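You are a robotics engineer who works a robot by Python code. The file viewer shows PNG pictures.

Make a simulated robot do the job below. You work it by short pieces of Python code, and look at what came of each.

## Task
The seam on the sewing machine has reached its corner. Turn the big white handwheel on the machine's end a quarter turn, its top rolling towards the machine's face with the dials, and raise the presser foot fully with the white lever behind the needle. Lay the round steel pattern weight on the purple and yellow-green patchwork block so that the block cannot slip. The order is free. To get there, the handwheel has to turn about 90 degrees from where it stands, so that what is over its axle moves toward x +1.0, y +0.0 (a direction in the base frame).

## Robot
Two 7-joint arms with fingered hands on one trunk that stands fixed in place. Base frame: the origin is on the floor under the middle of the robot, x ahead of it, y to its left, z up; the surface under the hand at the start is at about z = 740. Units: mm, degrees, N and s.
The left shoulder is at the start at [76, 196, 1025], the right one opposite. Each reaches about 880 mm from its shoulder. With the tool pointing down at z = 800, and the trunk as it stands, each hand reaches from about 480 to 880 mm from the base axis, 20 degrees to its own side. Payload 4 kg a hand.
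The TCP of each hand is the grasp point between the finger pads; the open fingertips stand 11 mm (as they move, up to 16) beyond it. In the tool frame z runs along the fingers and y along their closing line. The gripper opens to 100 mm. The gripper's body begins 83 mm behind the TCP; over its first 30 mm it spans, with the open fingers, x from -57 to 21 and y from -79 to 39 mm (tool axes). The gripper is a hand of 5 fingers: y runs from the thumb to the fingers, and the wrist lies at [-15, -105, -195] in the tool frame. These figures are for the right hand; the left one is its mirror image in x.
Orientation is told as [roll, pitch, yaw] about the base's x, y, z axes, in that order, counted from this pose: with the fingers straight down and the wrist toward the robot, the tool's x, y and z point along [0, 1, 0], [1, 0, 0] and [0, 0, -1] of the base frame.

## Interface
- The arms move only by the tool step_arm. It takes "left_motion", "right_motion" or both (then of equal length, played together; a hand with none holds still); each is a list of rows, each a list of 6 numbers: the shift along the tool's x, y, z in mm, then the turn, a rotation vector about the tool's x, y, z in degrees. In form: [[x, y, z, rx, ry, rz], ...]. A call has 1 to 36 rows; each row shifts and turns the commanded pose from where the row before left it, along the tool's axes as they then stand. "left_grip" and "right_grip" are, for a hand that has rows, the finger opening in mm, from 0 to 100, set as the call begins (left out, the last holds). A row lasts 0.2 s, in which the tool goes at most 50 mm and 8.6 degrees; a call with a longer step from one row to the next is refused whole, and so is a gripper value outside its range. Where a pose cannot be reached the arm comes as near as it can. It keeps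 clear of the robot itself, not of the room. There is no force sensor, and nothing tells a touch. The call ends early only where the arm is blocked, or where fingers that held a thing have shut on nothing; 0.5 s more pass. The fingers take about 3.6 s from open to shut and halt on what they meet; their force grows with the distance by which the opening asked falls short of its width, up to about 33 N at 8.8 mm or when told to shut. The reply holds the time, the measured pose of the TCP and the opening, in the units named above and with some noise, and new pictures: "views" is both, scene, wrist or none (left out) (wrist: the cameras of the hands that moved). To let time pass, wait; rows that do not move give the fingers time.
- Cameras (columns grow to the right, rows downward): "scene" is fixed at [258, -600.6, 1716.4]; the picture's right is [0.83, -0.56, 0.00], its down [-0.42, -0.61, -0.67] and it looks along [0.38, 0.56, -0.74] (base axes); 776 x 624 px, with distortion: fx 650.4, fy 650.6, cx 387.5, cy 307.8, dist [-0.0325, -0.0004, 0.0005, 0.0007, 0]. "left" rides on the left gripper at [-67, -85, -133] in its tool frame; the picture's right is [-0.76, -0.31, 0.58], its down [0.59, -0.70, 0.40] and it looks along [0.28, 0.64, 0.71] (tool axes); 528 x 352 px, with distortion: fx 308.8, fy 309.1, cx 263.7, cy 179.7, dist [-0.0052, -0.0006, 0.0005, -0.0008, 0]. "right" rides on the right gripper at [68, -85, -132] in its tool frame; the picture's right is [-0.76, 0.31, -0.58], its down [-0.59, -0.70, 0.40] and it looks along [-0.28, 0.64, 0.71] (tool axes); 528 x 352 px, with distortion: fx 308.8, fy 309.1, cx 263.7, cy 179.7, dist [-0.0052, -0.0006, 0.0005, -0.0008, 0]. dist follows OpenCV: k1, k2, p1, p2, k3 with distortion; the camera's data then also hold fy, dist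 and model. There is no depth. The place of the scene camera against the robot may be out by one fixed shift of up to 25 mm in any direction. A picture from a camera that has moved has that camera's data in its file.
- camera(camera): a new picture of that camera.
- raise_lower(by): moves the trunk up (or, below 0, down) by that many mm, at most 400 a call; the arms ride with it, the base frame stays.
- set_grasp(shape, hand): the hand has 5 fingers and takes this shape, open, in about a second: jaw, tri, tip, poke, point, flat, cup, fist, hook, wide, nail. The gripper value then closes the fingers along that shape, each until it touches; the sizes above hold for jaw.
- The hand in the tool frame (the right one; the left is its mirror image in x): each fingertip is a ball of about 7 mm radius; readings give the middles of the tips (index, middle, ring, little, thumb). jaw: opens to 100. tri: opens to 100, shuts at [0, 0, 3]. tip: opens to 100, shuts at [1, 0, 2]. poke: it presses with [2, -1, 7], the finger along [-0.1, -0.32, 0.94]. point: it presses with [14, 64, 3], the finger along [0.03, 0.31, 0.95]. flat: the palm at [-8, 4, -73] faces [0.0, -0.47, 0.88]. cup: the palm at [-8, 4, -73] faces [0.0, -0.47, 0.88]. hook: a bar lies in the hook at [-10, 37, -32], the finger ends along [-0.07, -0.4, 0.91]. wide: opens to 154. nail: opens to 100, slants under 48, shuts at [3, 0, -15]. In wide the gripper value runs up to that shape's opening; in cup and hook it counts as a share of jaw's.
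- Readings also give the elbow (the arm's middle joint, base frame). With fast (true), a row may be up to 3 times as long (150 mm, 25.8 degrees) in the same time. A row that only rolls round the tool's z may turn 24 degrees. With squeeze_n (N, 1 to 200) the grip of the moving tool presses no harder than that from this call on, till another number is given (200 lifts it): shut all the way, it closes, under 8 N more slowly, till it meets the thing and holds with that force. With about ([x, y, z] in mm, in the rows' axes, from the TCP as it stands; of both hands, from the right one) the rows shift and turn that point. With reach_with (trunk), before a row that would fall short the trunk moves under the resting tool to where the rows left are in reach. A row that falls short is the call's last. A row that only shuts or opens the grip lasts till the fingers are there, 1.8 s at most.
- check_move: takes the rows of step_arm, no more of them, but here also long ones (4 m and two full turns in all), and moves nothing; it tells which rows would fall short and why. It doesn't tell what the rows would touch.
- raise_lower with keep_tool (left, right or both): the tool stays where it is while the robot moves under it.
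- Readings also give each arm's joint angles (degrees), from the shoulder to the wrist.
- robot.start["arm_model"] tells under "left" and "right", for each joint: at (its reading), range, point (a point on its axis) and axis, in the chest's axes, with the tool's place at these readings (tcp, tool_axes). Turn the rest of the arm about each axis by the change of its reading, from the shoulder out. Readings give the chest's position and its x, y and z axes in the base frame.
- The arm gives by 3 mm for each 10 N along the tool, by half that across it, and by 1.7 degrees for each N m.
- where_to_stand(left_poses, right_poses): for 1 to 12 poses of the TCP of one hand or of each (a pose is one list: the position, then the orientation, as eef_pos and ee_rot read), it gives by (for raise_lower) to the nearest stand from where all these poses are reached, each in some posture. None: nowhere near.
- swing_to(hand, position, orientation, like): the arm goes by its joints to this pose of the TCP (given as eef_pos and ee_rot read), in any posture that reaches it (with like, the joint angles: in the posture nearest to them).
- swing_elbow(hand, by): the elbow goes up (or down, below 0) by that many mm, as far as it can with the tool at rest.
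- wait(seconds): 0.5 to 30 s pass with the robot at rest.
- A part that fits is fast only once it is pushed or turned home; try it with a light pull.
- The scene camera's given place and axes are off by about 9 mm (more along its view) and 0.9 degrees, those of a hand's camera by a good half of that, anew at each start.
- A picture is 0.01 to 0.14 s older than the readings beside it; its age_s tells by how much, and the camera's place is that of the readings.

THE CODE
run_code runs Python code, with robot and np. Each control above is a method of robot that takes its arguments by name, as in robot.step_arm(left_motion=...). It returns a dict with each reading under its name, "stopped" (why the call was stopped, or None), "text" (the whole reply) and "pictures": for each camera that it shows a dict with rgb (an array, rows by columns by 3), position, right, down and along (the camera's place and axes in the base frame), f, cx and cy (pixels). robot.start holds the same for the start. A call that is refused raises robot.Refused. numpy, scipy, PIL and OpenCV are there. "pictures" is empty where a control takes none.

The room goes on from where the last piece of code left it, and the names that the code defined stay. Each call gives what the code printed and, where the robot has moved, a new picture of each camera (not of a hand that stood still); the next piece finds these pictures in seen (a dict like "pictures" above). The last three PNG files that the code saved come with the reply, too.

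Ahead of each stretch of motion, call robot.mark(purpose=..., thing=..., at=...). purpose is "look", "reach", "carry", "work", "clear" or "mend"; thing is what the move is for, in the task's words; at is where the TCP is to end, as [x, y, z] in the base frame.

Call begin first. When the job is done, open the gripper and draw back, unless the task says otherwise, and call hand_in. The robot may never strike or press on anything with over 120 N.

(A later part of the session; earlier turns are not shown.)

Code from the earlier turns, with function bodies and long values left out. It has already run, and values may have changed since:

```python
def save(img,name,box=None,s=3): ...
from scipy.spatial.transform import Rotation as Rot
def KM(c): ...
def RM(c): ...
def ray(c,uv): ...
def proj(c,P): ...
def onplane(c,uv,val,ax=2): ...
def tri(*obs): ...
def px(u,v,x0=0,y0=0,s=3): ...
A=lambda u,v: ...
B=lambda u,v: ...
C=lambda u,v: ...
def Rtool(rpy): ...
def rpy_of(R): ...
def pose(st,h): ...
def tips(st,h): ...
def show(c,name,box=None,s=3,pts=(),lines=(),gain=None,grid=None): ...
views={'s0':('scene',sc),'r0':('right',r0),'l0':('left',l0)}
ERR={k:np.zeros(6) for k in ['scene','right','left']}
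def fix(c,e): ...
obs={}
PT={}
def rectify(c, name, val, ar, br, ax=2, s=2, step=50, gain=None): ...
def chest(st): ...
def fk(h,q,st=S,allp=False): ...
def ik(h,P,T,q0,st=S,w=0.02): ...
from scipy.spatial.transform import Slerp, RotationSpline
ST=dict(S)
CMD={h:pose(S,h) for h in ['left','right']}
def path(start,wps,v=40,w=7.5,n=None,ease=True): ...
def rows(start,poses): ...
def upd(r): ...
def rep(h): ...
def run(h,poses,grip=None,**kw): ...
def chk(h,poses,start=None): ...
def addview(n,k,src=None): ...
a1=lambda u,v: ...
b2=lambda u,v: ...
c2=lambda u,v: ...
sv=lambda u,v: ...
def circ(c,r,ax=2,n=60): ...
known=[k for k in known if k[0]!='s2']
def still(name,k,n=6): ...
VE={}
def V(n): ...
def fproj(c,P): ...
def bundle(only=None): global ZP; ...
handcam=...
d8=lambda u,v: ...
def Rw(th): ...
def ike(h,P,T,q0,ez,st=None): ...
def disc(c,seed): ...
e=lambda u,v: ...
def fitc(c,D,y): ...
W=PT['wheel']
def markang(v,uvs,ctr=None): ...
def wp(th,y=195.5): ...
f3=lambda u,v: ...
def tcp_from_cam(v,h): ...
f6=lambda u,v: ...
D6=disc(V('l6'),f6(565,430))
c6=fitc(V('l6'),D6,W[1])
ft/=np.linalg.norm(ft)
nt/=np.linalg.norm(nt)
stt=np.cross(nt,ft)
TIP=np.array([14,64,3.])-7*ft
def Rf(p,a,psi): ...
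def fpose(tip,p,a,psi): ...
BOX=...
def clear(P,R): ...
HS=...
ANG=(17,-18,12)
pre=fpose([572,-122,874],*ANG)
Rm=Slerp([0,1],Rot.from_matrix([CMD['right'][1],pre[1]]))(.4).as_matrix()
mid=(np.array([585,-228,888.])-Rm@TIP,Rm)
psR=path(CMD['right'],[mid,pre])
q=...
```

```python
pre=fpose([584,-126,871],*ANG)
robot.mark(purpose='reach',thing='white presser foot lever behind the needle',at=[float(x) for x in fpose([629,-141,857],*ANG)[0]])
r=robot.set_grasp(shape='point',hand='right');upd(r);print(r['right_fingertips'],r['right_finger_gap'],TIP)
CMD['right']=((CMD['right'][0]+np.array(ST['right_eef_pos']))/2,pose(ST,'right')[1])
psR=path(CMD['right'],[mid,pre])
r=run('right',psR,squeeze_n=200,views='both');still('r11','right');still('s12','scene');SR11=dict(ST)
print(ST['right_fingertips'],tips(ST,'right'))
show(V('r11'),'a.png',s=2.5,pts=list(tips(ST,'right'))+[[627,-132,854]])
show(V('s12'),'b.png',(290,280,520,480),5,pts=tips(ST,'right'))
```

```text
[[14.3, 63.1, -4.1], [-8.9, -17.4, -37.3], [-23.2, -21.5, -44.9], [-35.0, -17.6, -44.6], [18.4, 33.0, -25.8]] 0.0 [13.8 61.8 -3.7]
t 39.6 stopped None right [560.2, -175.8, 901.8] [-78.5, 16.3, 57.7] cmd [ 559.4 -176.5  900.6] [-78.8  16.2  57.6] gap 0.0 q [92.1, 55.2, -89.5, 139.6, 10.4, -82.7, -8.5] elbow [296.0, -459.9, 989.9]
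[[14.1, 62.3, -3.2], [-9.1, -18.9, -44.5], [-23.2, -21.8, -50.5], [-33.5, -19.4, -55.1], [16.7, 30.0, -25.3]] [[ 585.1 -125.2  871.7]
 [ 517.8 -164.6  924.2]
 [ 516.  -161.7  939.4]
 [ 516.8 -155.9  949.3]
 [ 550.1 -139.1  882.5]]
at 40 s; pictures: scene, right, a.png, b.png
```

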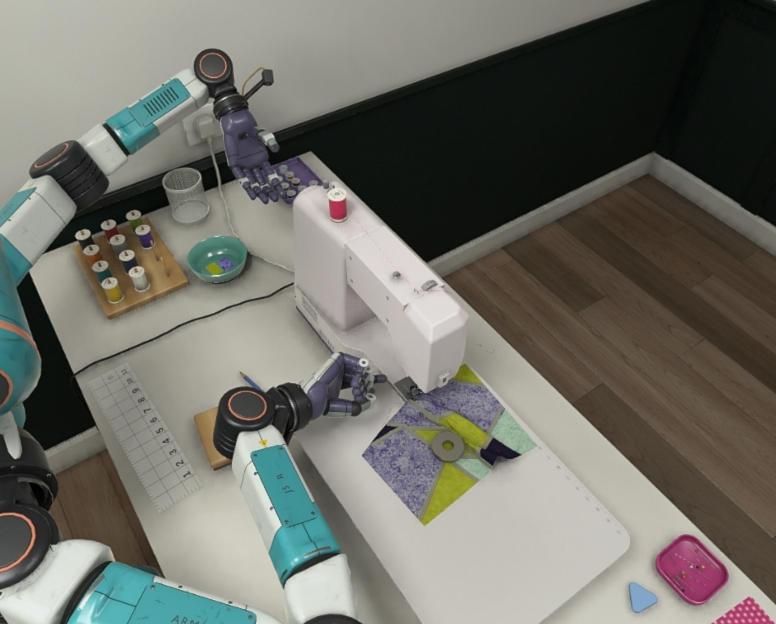

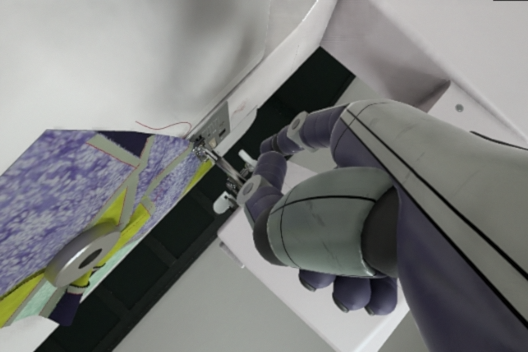

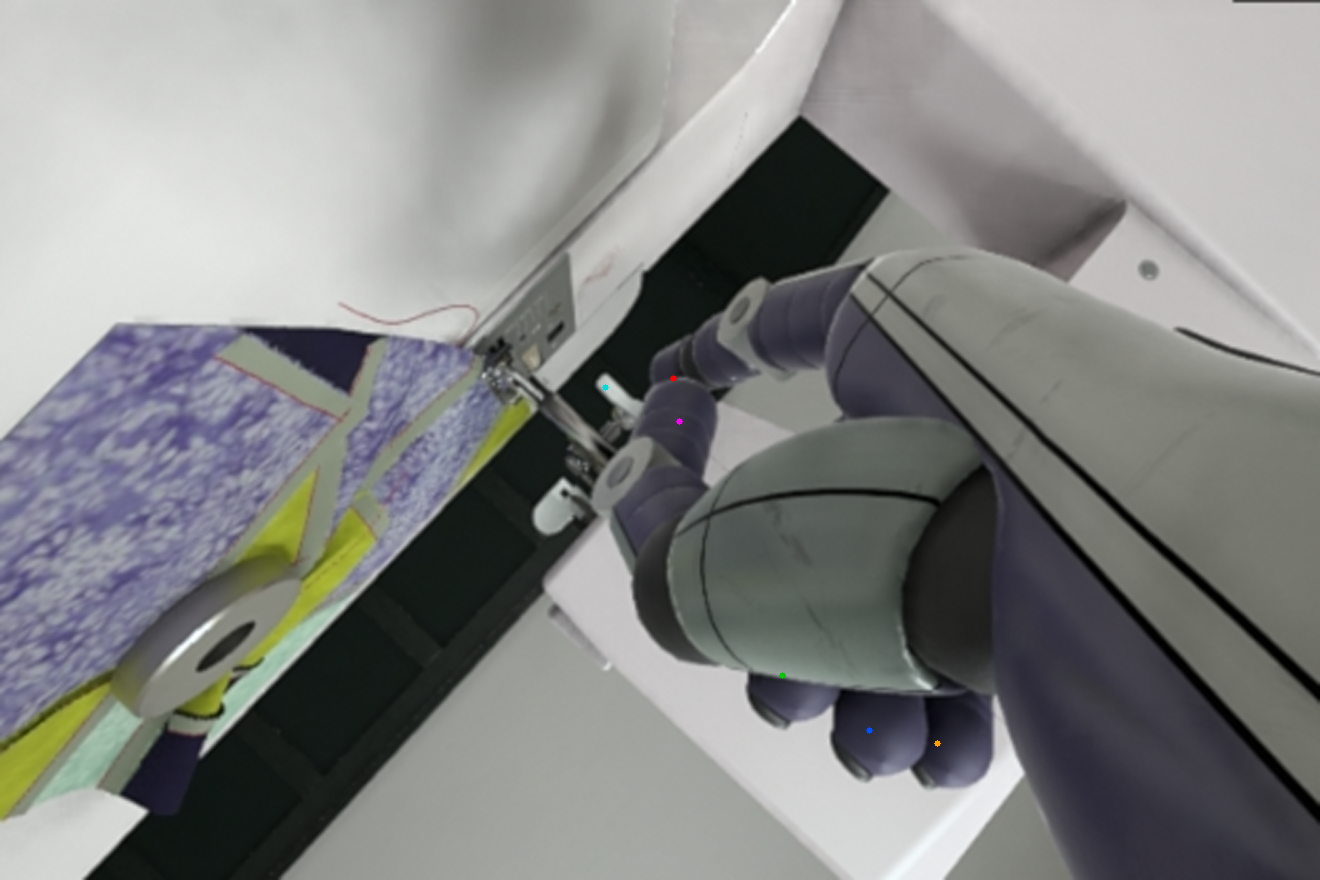

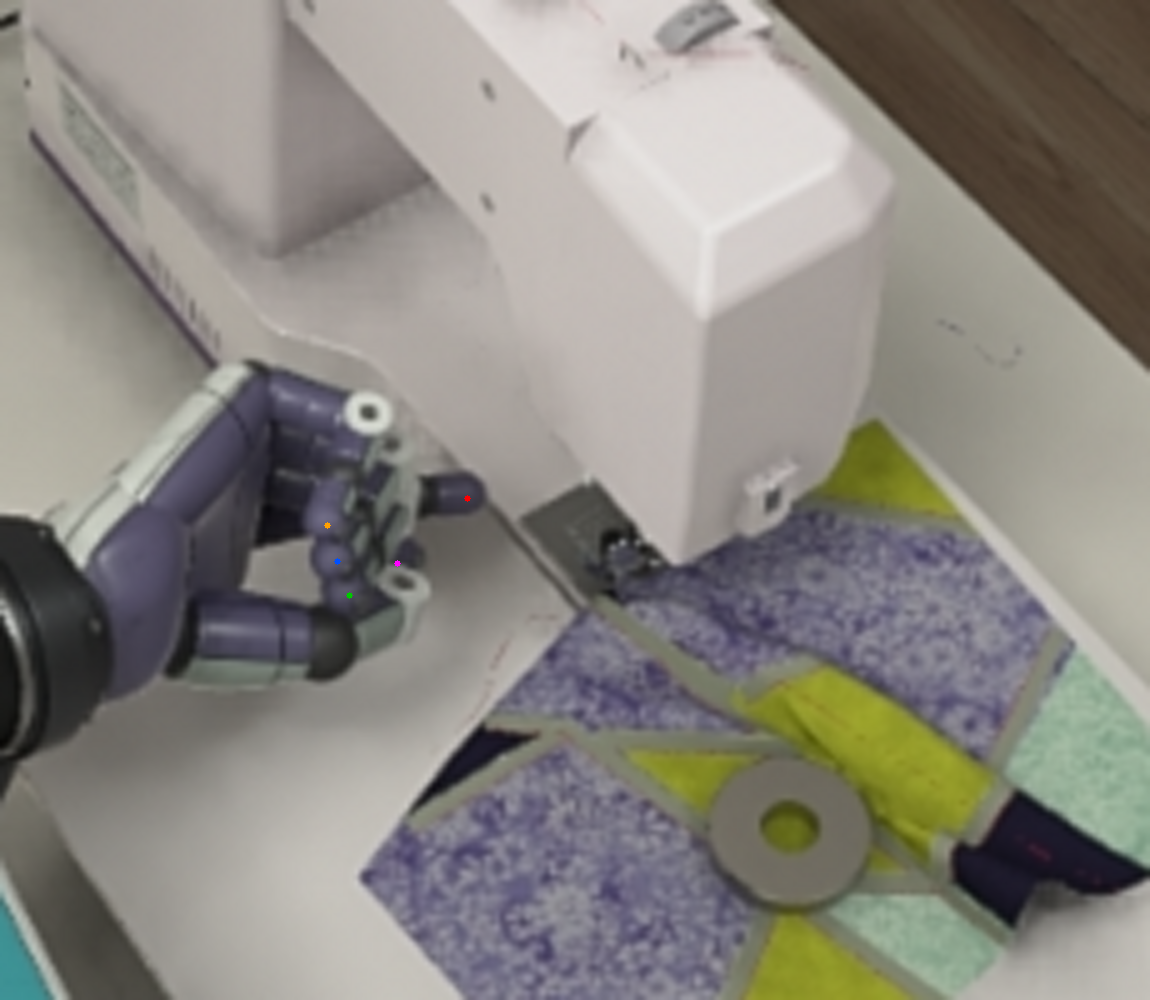

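```python
rectify(V('r11'),'a.png',627,(810,905),(-195,-85),ax=0,s=10,step=10)
show(V('r11'),'b.png',(170,90,310,250),7)
show(V('r10'),'c.png',(60,0,160,110),10)
```

```text
at 40 s; pictures: a.png, b.png, c.png
```

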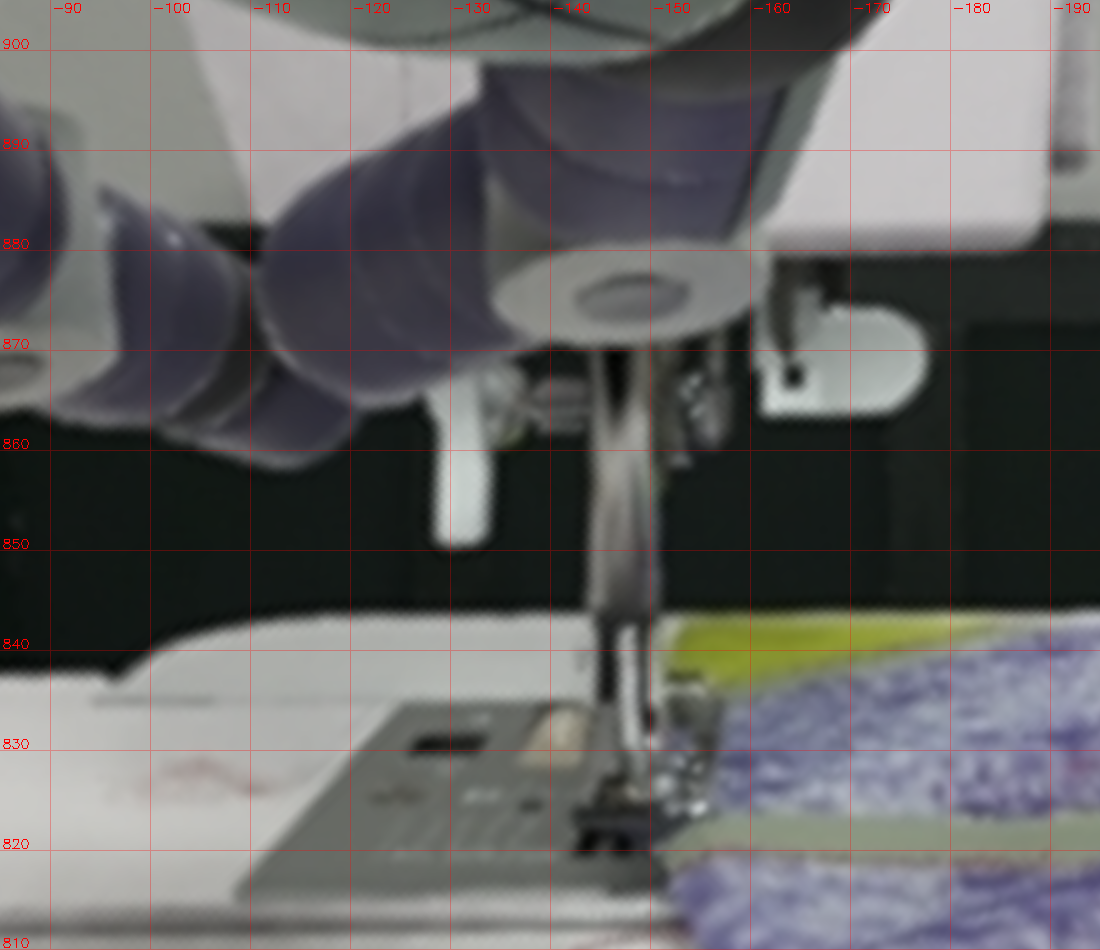

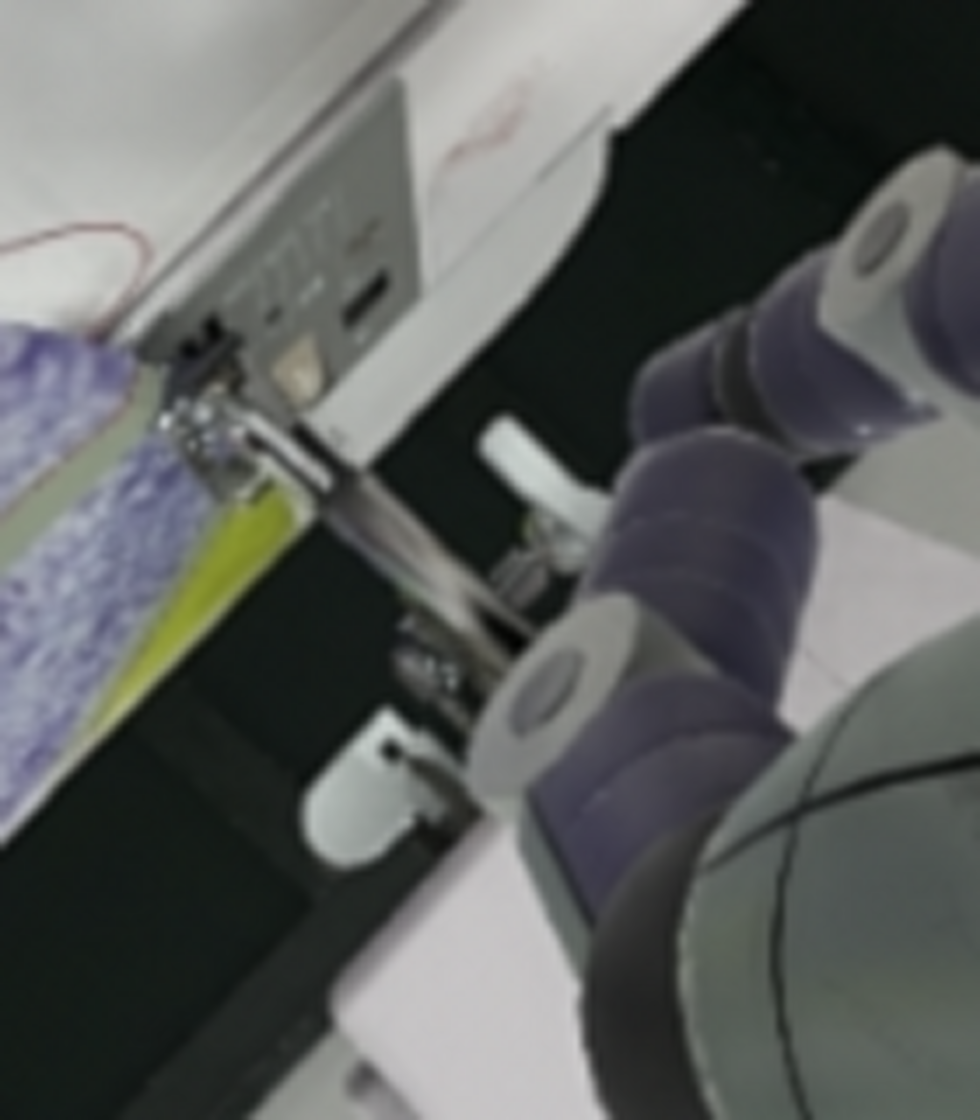

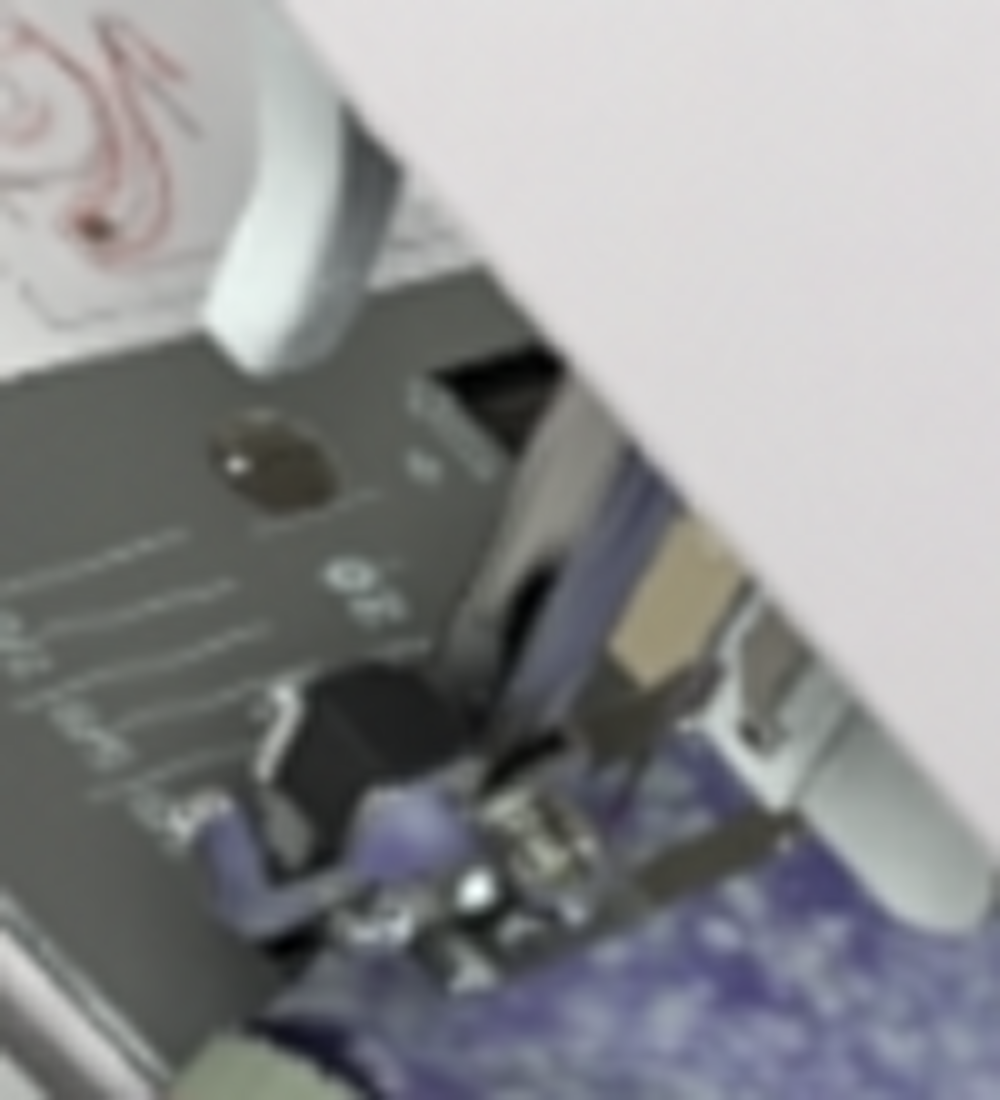

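```python
g11=lambda u,v:px(u,v,170,90,7);g10=lambda u,v:px(u,v,60,0,10)
obs['p_plate']+=[('r11',g11(402,78))];obs['p_pscrew']+=[('r11',g11(365,235)),('r10',g10(272,461))]
obs['lever']=[('r11',g11(493,433)),('r10',g10(232,348)),('r8',px(446,212,10,0,6))]
obs['thole']=[('r11',g11(391,749)),('r10',g10(757,735)),('r8',px(762,443,10,0,6)),('r6',px(875,214,20,0,6))]
obs['screwD']+=[('r11',e(1148,270))]
t11=tips(SR11,'right')
known+=[('s12',t11[0],px(466,493,290,280,5),1.0)]
obs['weight2']=[('s12',px(789,827,290,280,5)),('r11',e(226,647)),('r8',e(517,598))]
bundle(['lever','thole','p_p','weight2','screw','head'])
# presser bar edges (vertical planes) from r11 and r6/r10
def vline(obsl):
    A_=[];b_=[]
    for v,uv in obsl:
        o,d=ray(V(v),uv);n=np.array([-d[1],d[0]]);n/=np.linalg.norm(n);A_.append(n);b_.append(n@o[:2])
    return np.linalg.lstsq(np.array(A_),np.array(b_),rcond=None)[0]
print('bar',vline([('r11',g11(400,548)),('r10',g10(585,520)),('r6',px(745,70,20,0,6))]))
rectify(V('r11'),'a.png',PT['lever'][0],(810,905),(-195,-85),ax=0,s=10,step=10)
rectify(V('r10'),'b.png',PT['lever'][0],(810,905),(-195,-85),ax=0,s=10,step=10)
rectify(V('l1'),'c.png',-128,(810,945),(590,700),ax=1,s=8,step=10)
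```

```text
{'scene': [2.11, 16.44, 6.27, -0.8, 0.51, 0.01], 'right': [8.44, -1.76, 5.13, 0.03, -0.23, 0.03], 'left': [2.58, -4.7, 3.94, 0.28, -0.16, 0.05]} plane 820.0 1.0 cost 42.1
headcorner [ 616.6 -188.3  887. ] [1.4 0.9 2.3]
p_plate [ 615.  -112.   820.2] [1.  0.7 0.9]
screwA [ 617.2  -88.5 1005.8] [1.6 1.3 2.4]
screwB [618.1 -88.  954.3] [1.  0.8 1.3]
screwC [ 616.7   11.2 1005.5] [1.  0.9 1.2]
screwD [616.9  11.5 955.2] [0.9 0.9 0.9]
p_pscrew [ 648.6 -121.1  819.7] [1.2 0.8 1. ]
lever [ 627.4 -131.4  851.7] [1.1 0.7 0.9]
thole [ 624.  -164.8  867.7] [1.1 0.5 0.9]
weight2 [ 612.9 -256.3  831.3] [1.  0.6 1. ]
[('known', 'r0', array([ 1.5, -0.8])), ('known', 'r2', array([-1.4, -2.1]))]
bar [ 633.9 -147.3]
at 40 s; pictures: a.png, b.png, c.png
```

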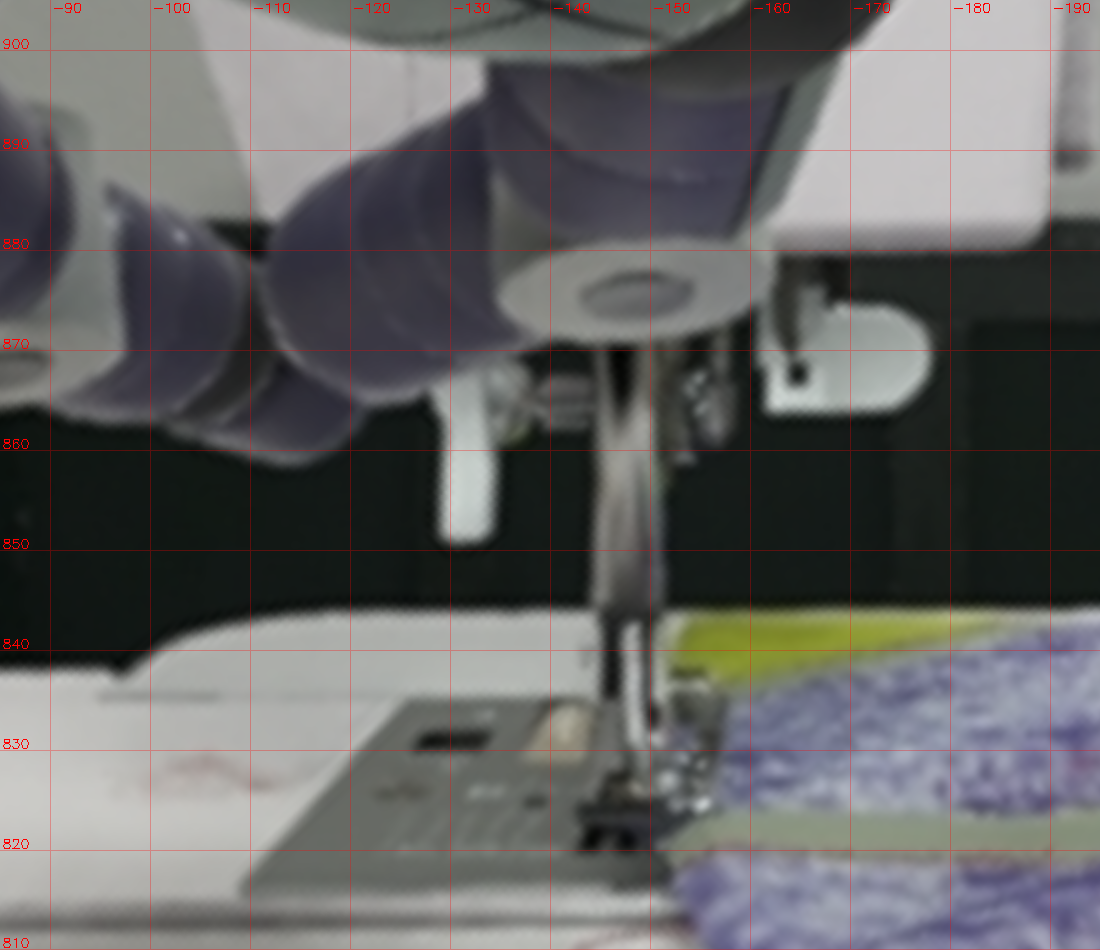

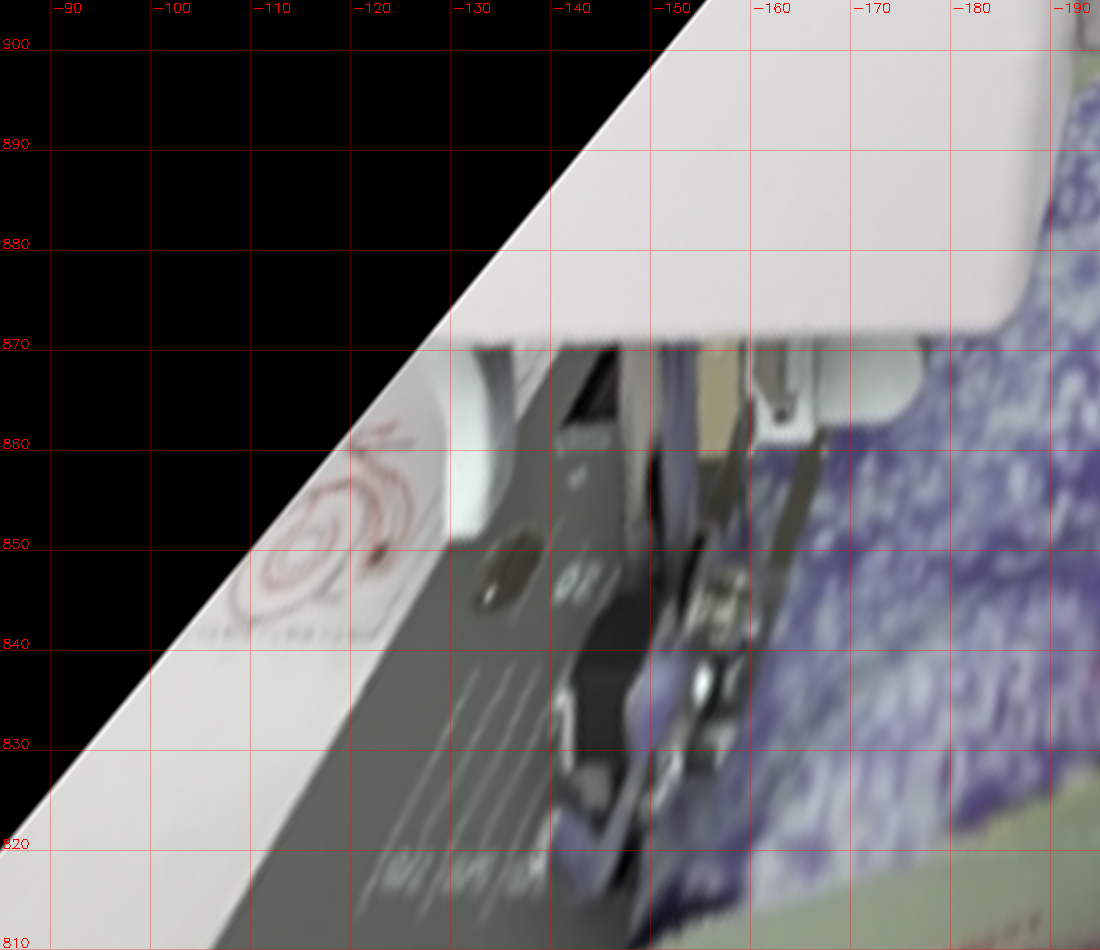

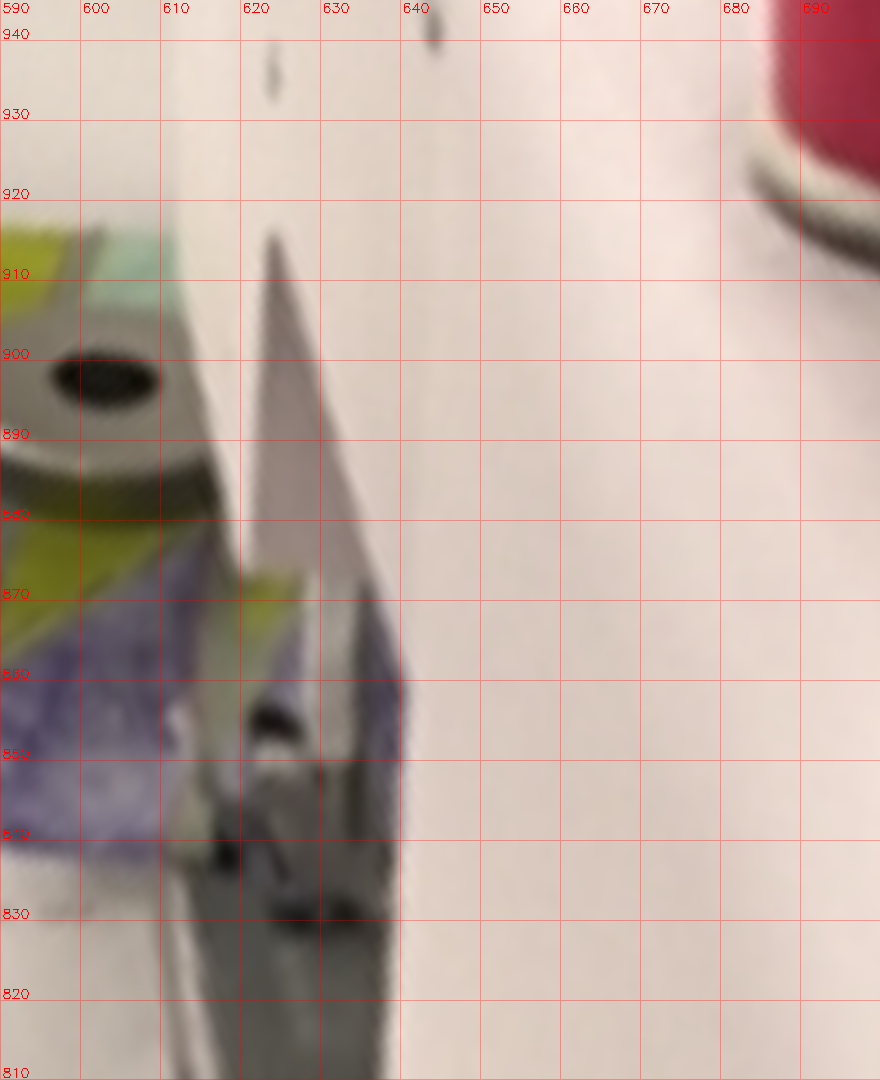

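```python
P11,R11=pose(SR11,'right')
pc,Rc=tcp_from_cam('r11','right');print(P11,pc,rpy_of(Rc),CMD['right'][0],VE['r11'])
cv_=V('r11');cn=fix(views['r11'][1],ERR['right'])
tipc=pc+Rc@np.array([14.1,62.4,-3.6]);tipb=cv_['position']+RM(cv_).T@(RM(cn)@(tipc-cn['position']));print('tip',tipc,tipb)
for uv,xx in [((368,412),-52),((392,442),-35),((418,505),-18),((403,581),5)]:
    o,d=ray(V('s12'),px(*uv,290,280,5));ot=R11.T@(o-P11);dt=R11.T@d;t=(xx-ot[0])/dt[0];print(ot+t*dt,o+t*d)
show(V('s12'),'a.png',(325,340,405,420),12,lines=[[[x,-190,z],[x,-100,z]] for x,z in [(560,905),(560,925),(560,945)]])
```

```text
[ 560.2 -175.8  901.8] [ 559.5 -175.5  901.7] [-78.5  16.4  57.8] [ 559.4 -176.5  900.6] [-0.1  0.   0.5 -0.   0.   0. ]
tip [ 584.1 -124.6  871.5] [ 584.6 -124.6  871.5]
[-52.    9.8 -46.4] [ 544.6 -134.8  956.8]
[-35.   19.9 -36.3] [ 552.5 -134.5  936.1]
[-18.   14.  -25.6] [ 552.7 -147.6  919.7]
[  5.    6.8 -25.9] [ 541.5 -156.1  900.1]
at 40 s; pictures: a.png
```

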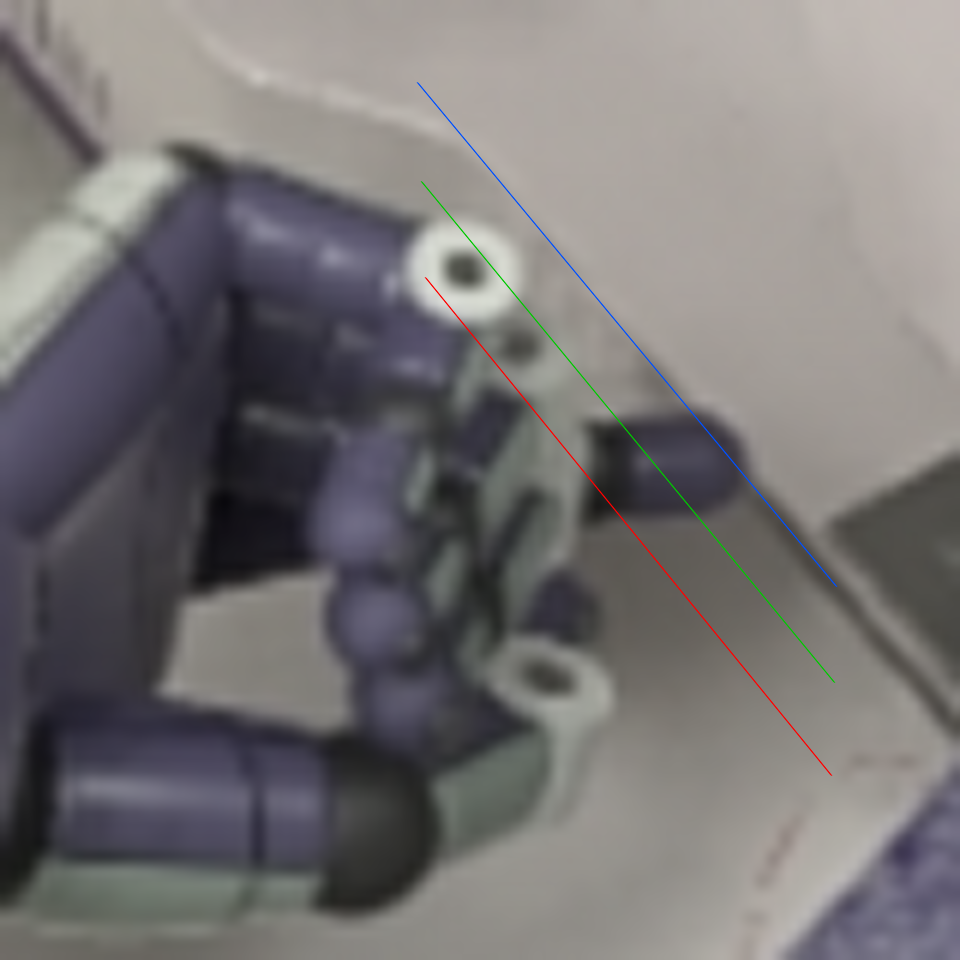

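```python
TIP=np.array([14.1,62.4,-3.6])
RL=Rtool([-78.55,16.3,57.7])
def tp(t): return (np.array(t,float)-RL@TIP,RL)
CMD['right']=tp([584.6,-125,871.5])
robot.mark(purpose='reach',thing='white presser foot lever behind the needle',at=[float(x) for x in tp([625.5,-141.3,857.5])[0]])
ps=path(CMD['right'],[tp([606,-139,860.5]),tp([618,-141.3,857.5])],v=9)
r=run('right',ps,views='both');still('r12','right');still('s13','scene');SR12=dict(ST)
def lev_report(v,name='a.png'):
    pc,Rc=tcp_from_cam(v,'right');tt=np.array(ST['right_fingertips'][0])
    print('tip tool',tt,'tip by reading',tips(ST,'right')[0],'by cam',pc+Rc@tt,'cmd',CMD['right'][0]+CMD['right'][1]@TIP)
    rectify(V(v),name,627.4,(810,915),(-190,-70),ax=0,s=9,step=10)
lev_report('r12')
show(V('s13'),'b.png',(360,335,460,425),10,pts=[tips(ST,'right')[0],PT['lever']])
```

```text
t 41.3 stopped None right [594.2, -191.5, 886.1] [-78.5, 16.3, 57.8] cmd [ 593.3 -192.2  887.6] [-78.5  16.3  57.7] gap 0.0 q [90.4, 56.6, -89.6, 133.1, 8.8, -74.8, -9.5] elbow [287.2, -466.5, 986.1]
tip tool [14.1 62.3 -3.2] tip by reading [ 619.1 -140.9  856. ] by cam [ 618.1 -140.7  854.8] cmd [ 618.  -141.3  857.5]
at 41 s; pictures: scene, right, a.png, b.png
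```

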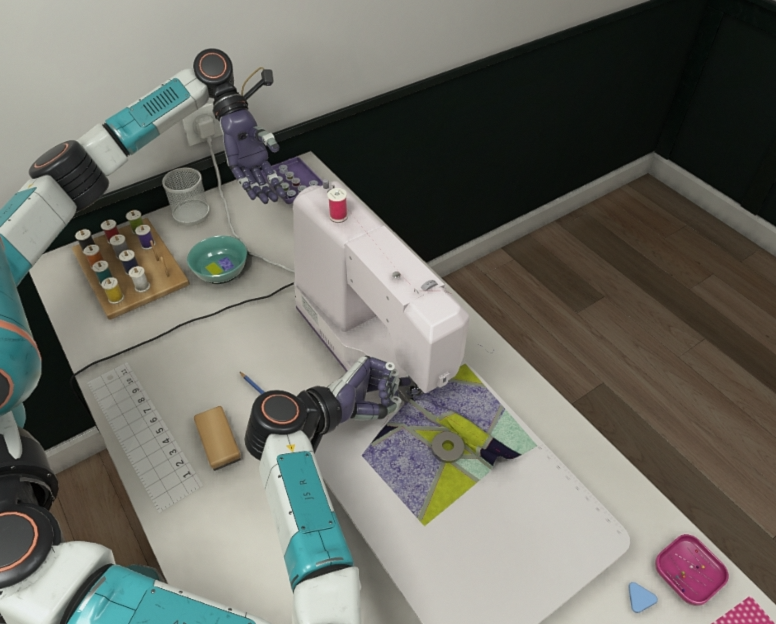

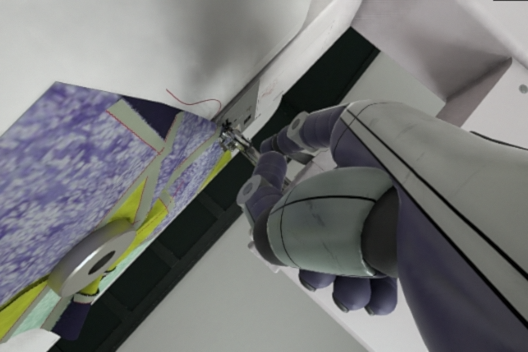

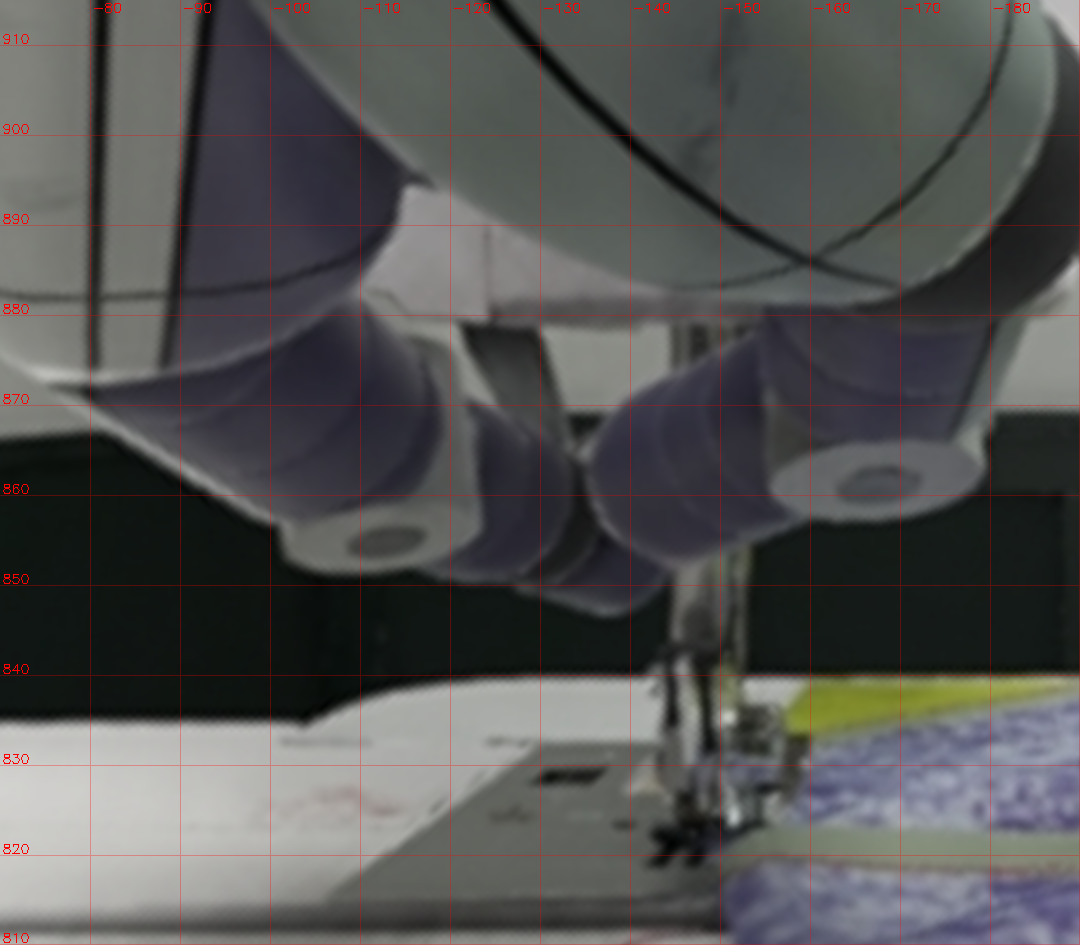

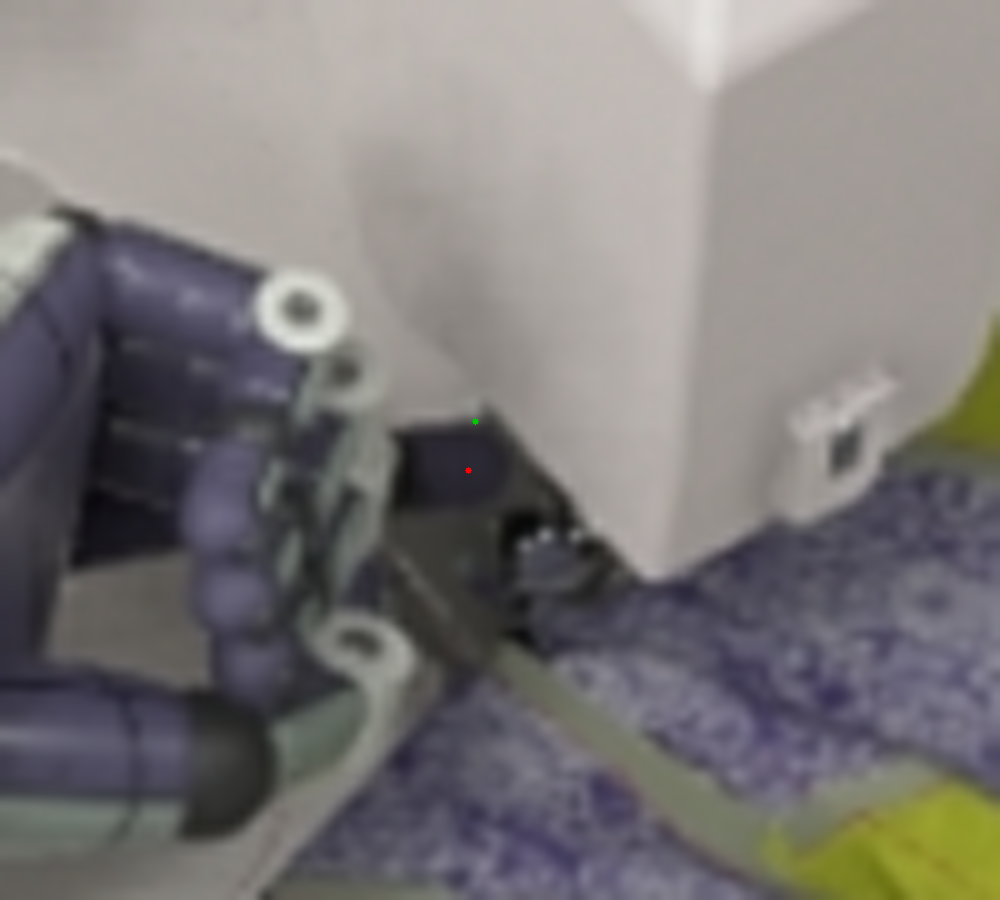

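```python
CMD['right']=tp([618.5,-140.6,855.4])
robot.mark(purpose='work',thing='white presser foot lever behind the needle',at=[float(x) for x in tp([630.5,-120,857])[0]])
ps=[tp(t) for t in [(622,-141.2,856),(625,-141.4,856.3),(626,-141.2,856.3),(626.6,-139.5,856.3),(628,-136,856.2),(629.3,-131.5,856.2),(630.2,-126.5,856.3),(630.5,-122,856.7),(630.5,-120,857)]]
r=run('right',ps,views='both');still('r13','right');still('s14','scene');SR13=dict(ST)
lev_report('r13')
show(V('s14'),'b.png',(360,335,460,425),10,pts=[tips(ST,'right')[0],PT['lever']])
```

```text
t 43.6 stopped None right [605.1, -173.2, 888.3] [-78.5, 16.5, 57.8] cmd [ 605.8 -170.9  887.1] [-78.5  16.3  57.7] gap 0.0 q [91.5, 52.1, -90.1, 130.4, 9.7, -76.6, -9.3] elbow [306.5, -448.5, 986.0]
tip tool [13.4 64.7 -3.6] tip by reading [ 631.  -120.4  858. ] by cam [ 630.7 -118.6  857.2] cmd [ 630.5 -120.   857. ]
at 44 s; pictures: scene, right, a.png, b.png
```

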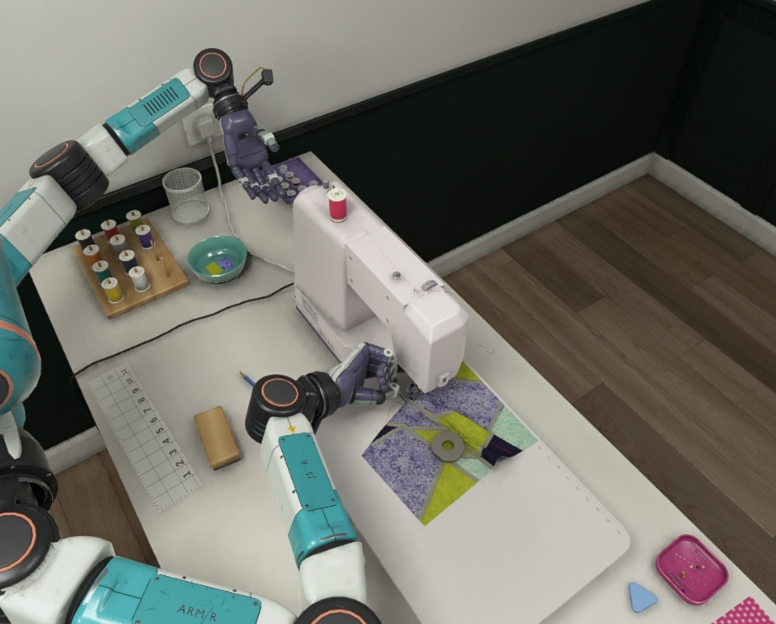

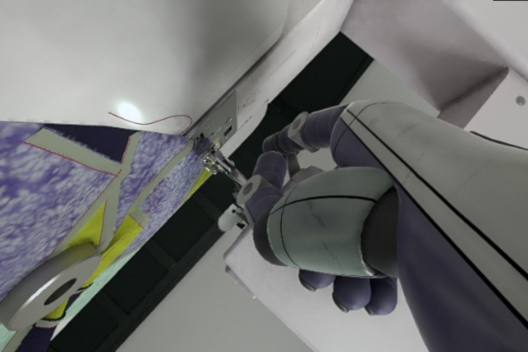

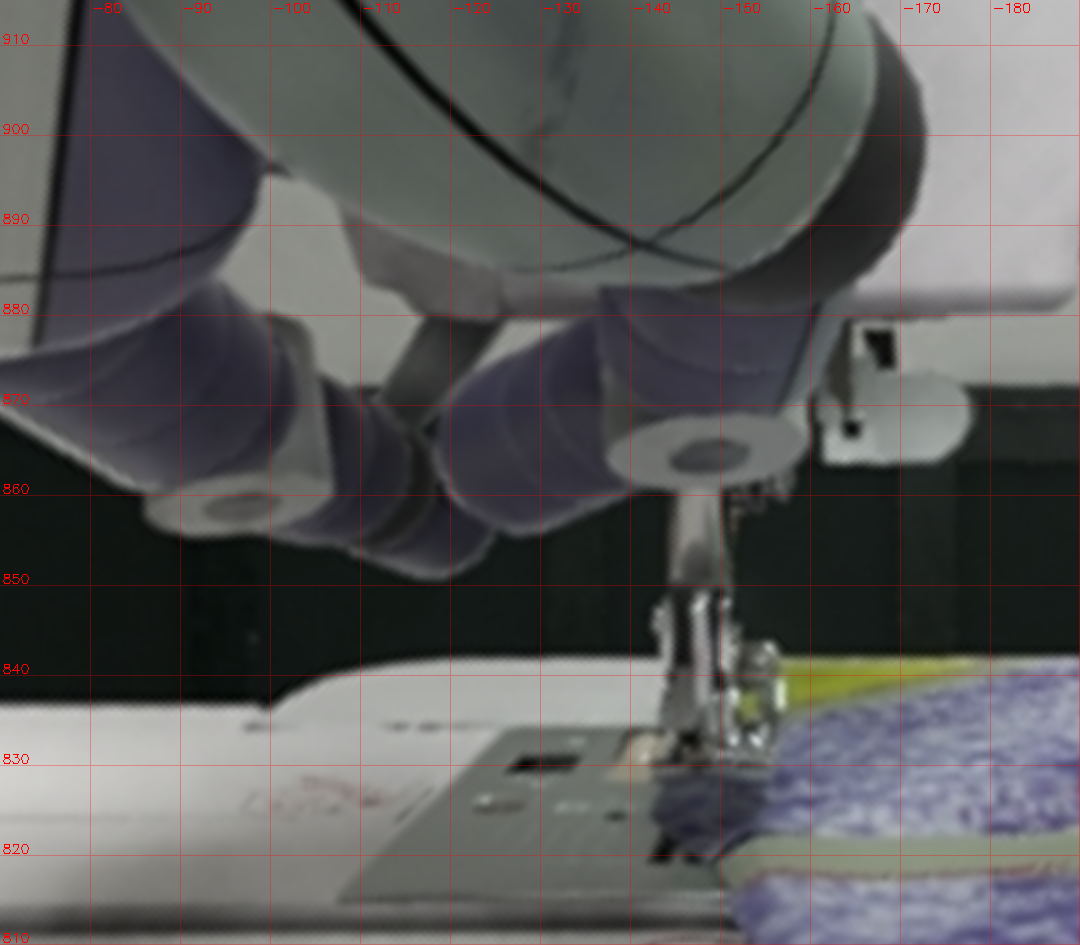

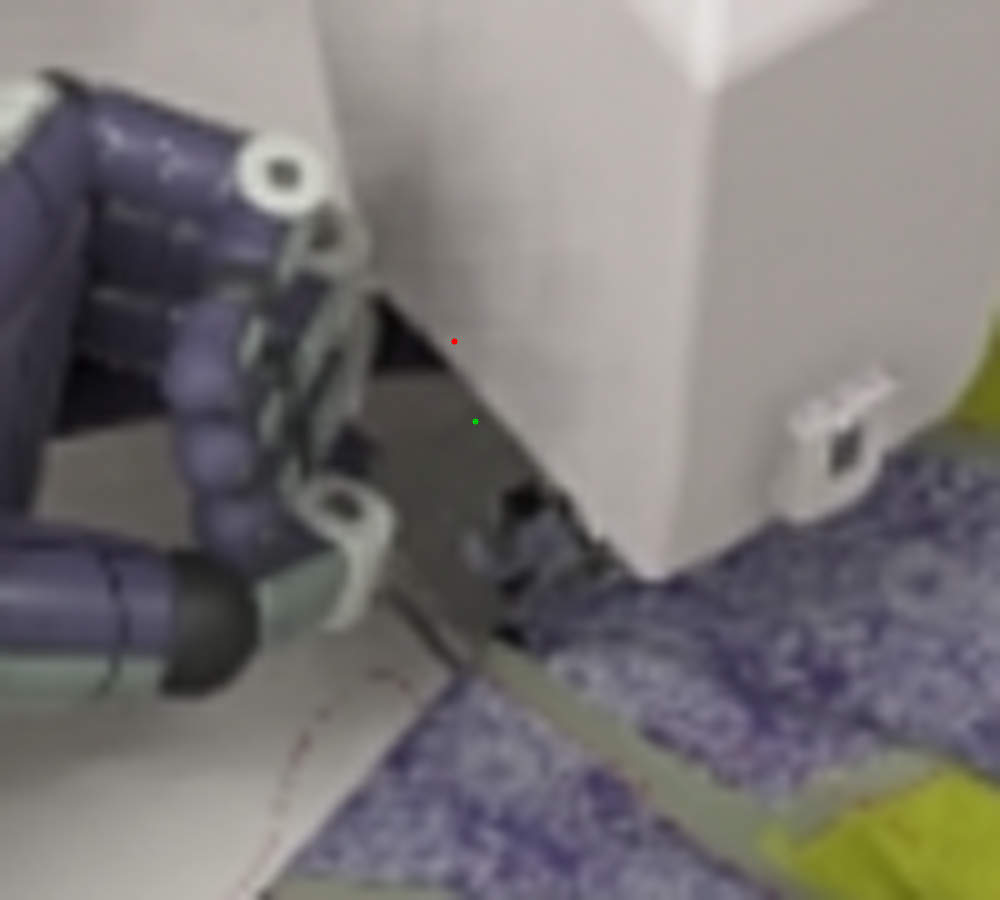

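```python
PV=np.array([-124,883.])
def arc(phi,l=23,x=630.8):
    f=np.radians(phi);c=PV+17.5*np.array([-np.cos(f),-np.sin(f)])+l*np.array([np.sin(f),-np.cos(f)]);return [x,c[0],c[1]]
CMD['right']=tp([630.7,-119.7,857.4])
robot.mark(purpose='work',thing='white presser foot lever behind the needle',at=[float(x) for x in tp(arc(70))[0]])
ps=[tp(arc(57,20.5)),tp(arc(62,22)),tp(arc(67,23)),tp(arc(70,23))]
r=run('right',ps,views='both');still('r14','right');still('s15','scene');SR14=dict(ST)
lev_report('r14')
show(V('s15'),'b.png',(360,335,460,425),10,pts=[tips(ST,'right')[0],PT['lever']])
```

```text
t 45.0 stopped None right [606.5, -162.4, 888.4] [-78.5, 16.9, 57.7] cmd [ 606.1 -159.3  888.8] [-78.5  16.3  57.7] gap 93.0 q [91.4, 50.0, -89.9, 129.8, 9.8, -78.4, -9.4] elbow [316.8, -439.8, 982.9]
tip tool [14.9 58.5 -3.7] tip by reading [ 628.7 -115.   858.1] by cam [ 628.3 -114.1  857.1] cmd [ 630.8 -108.4  858.7]
at 45 s; pictures: scene, right, a.png, b.png
```

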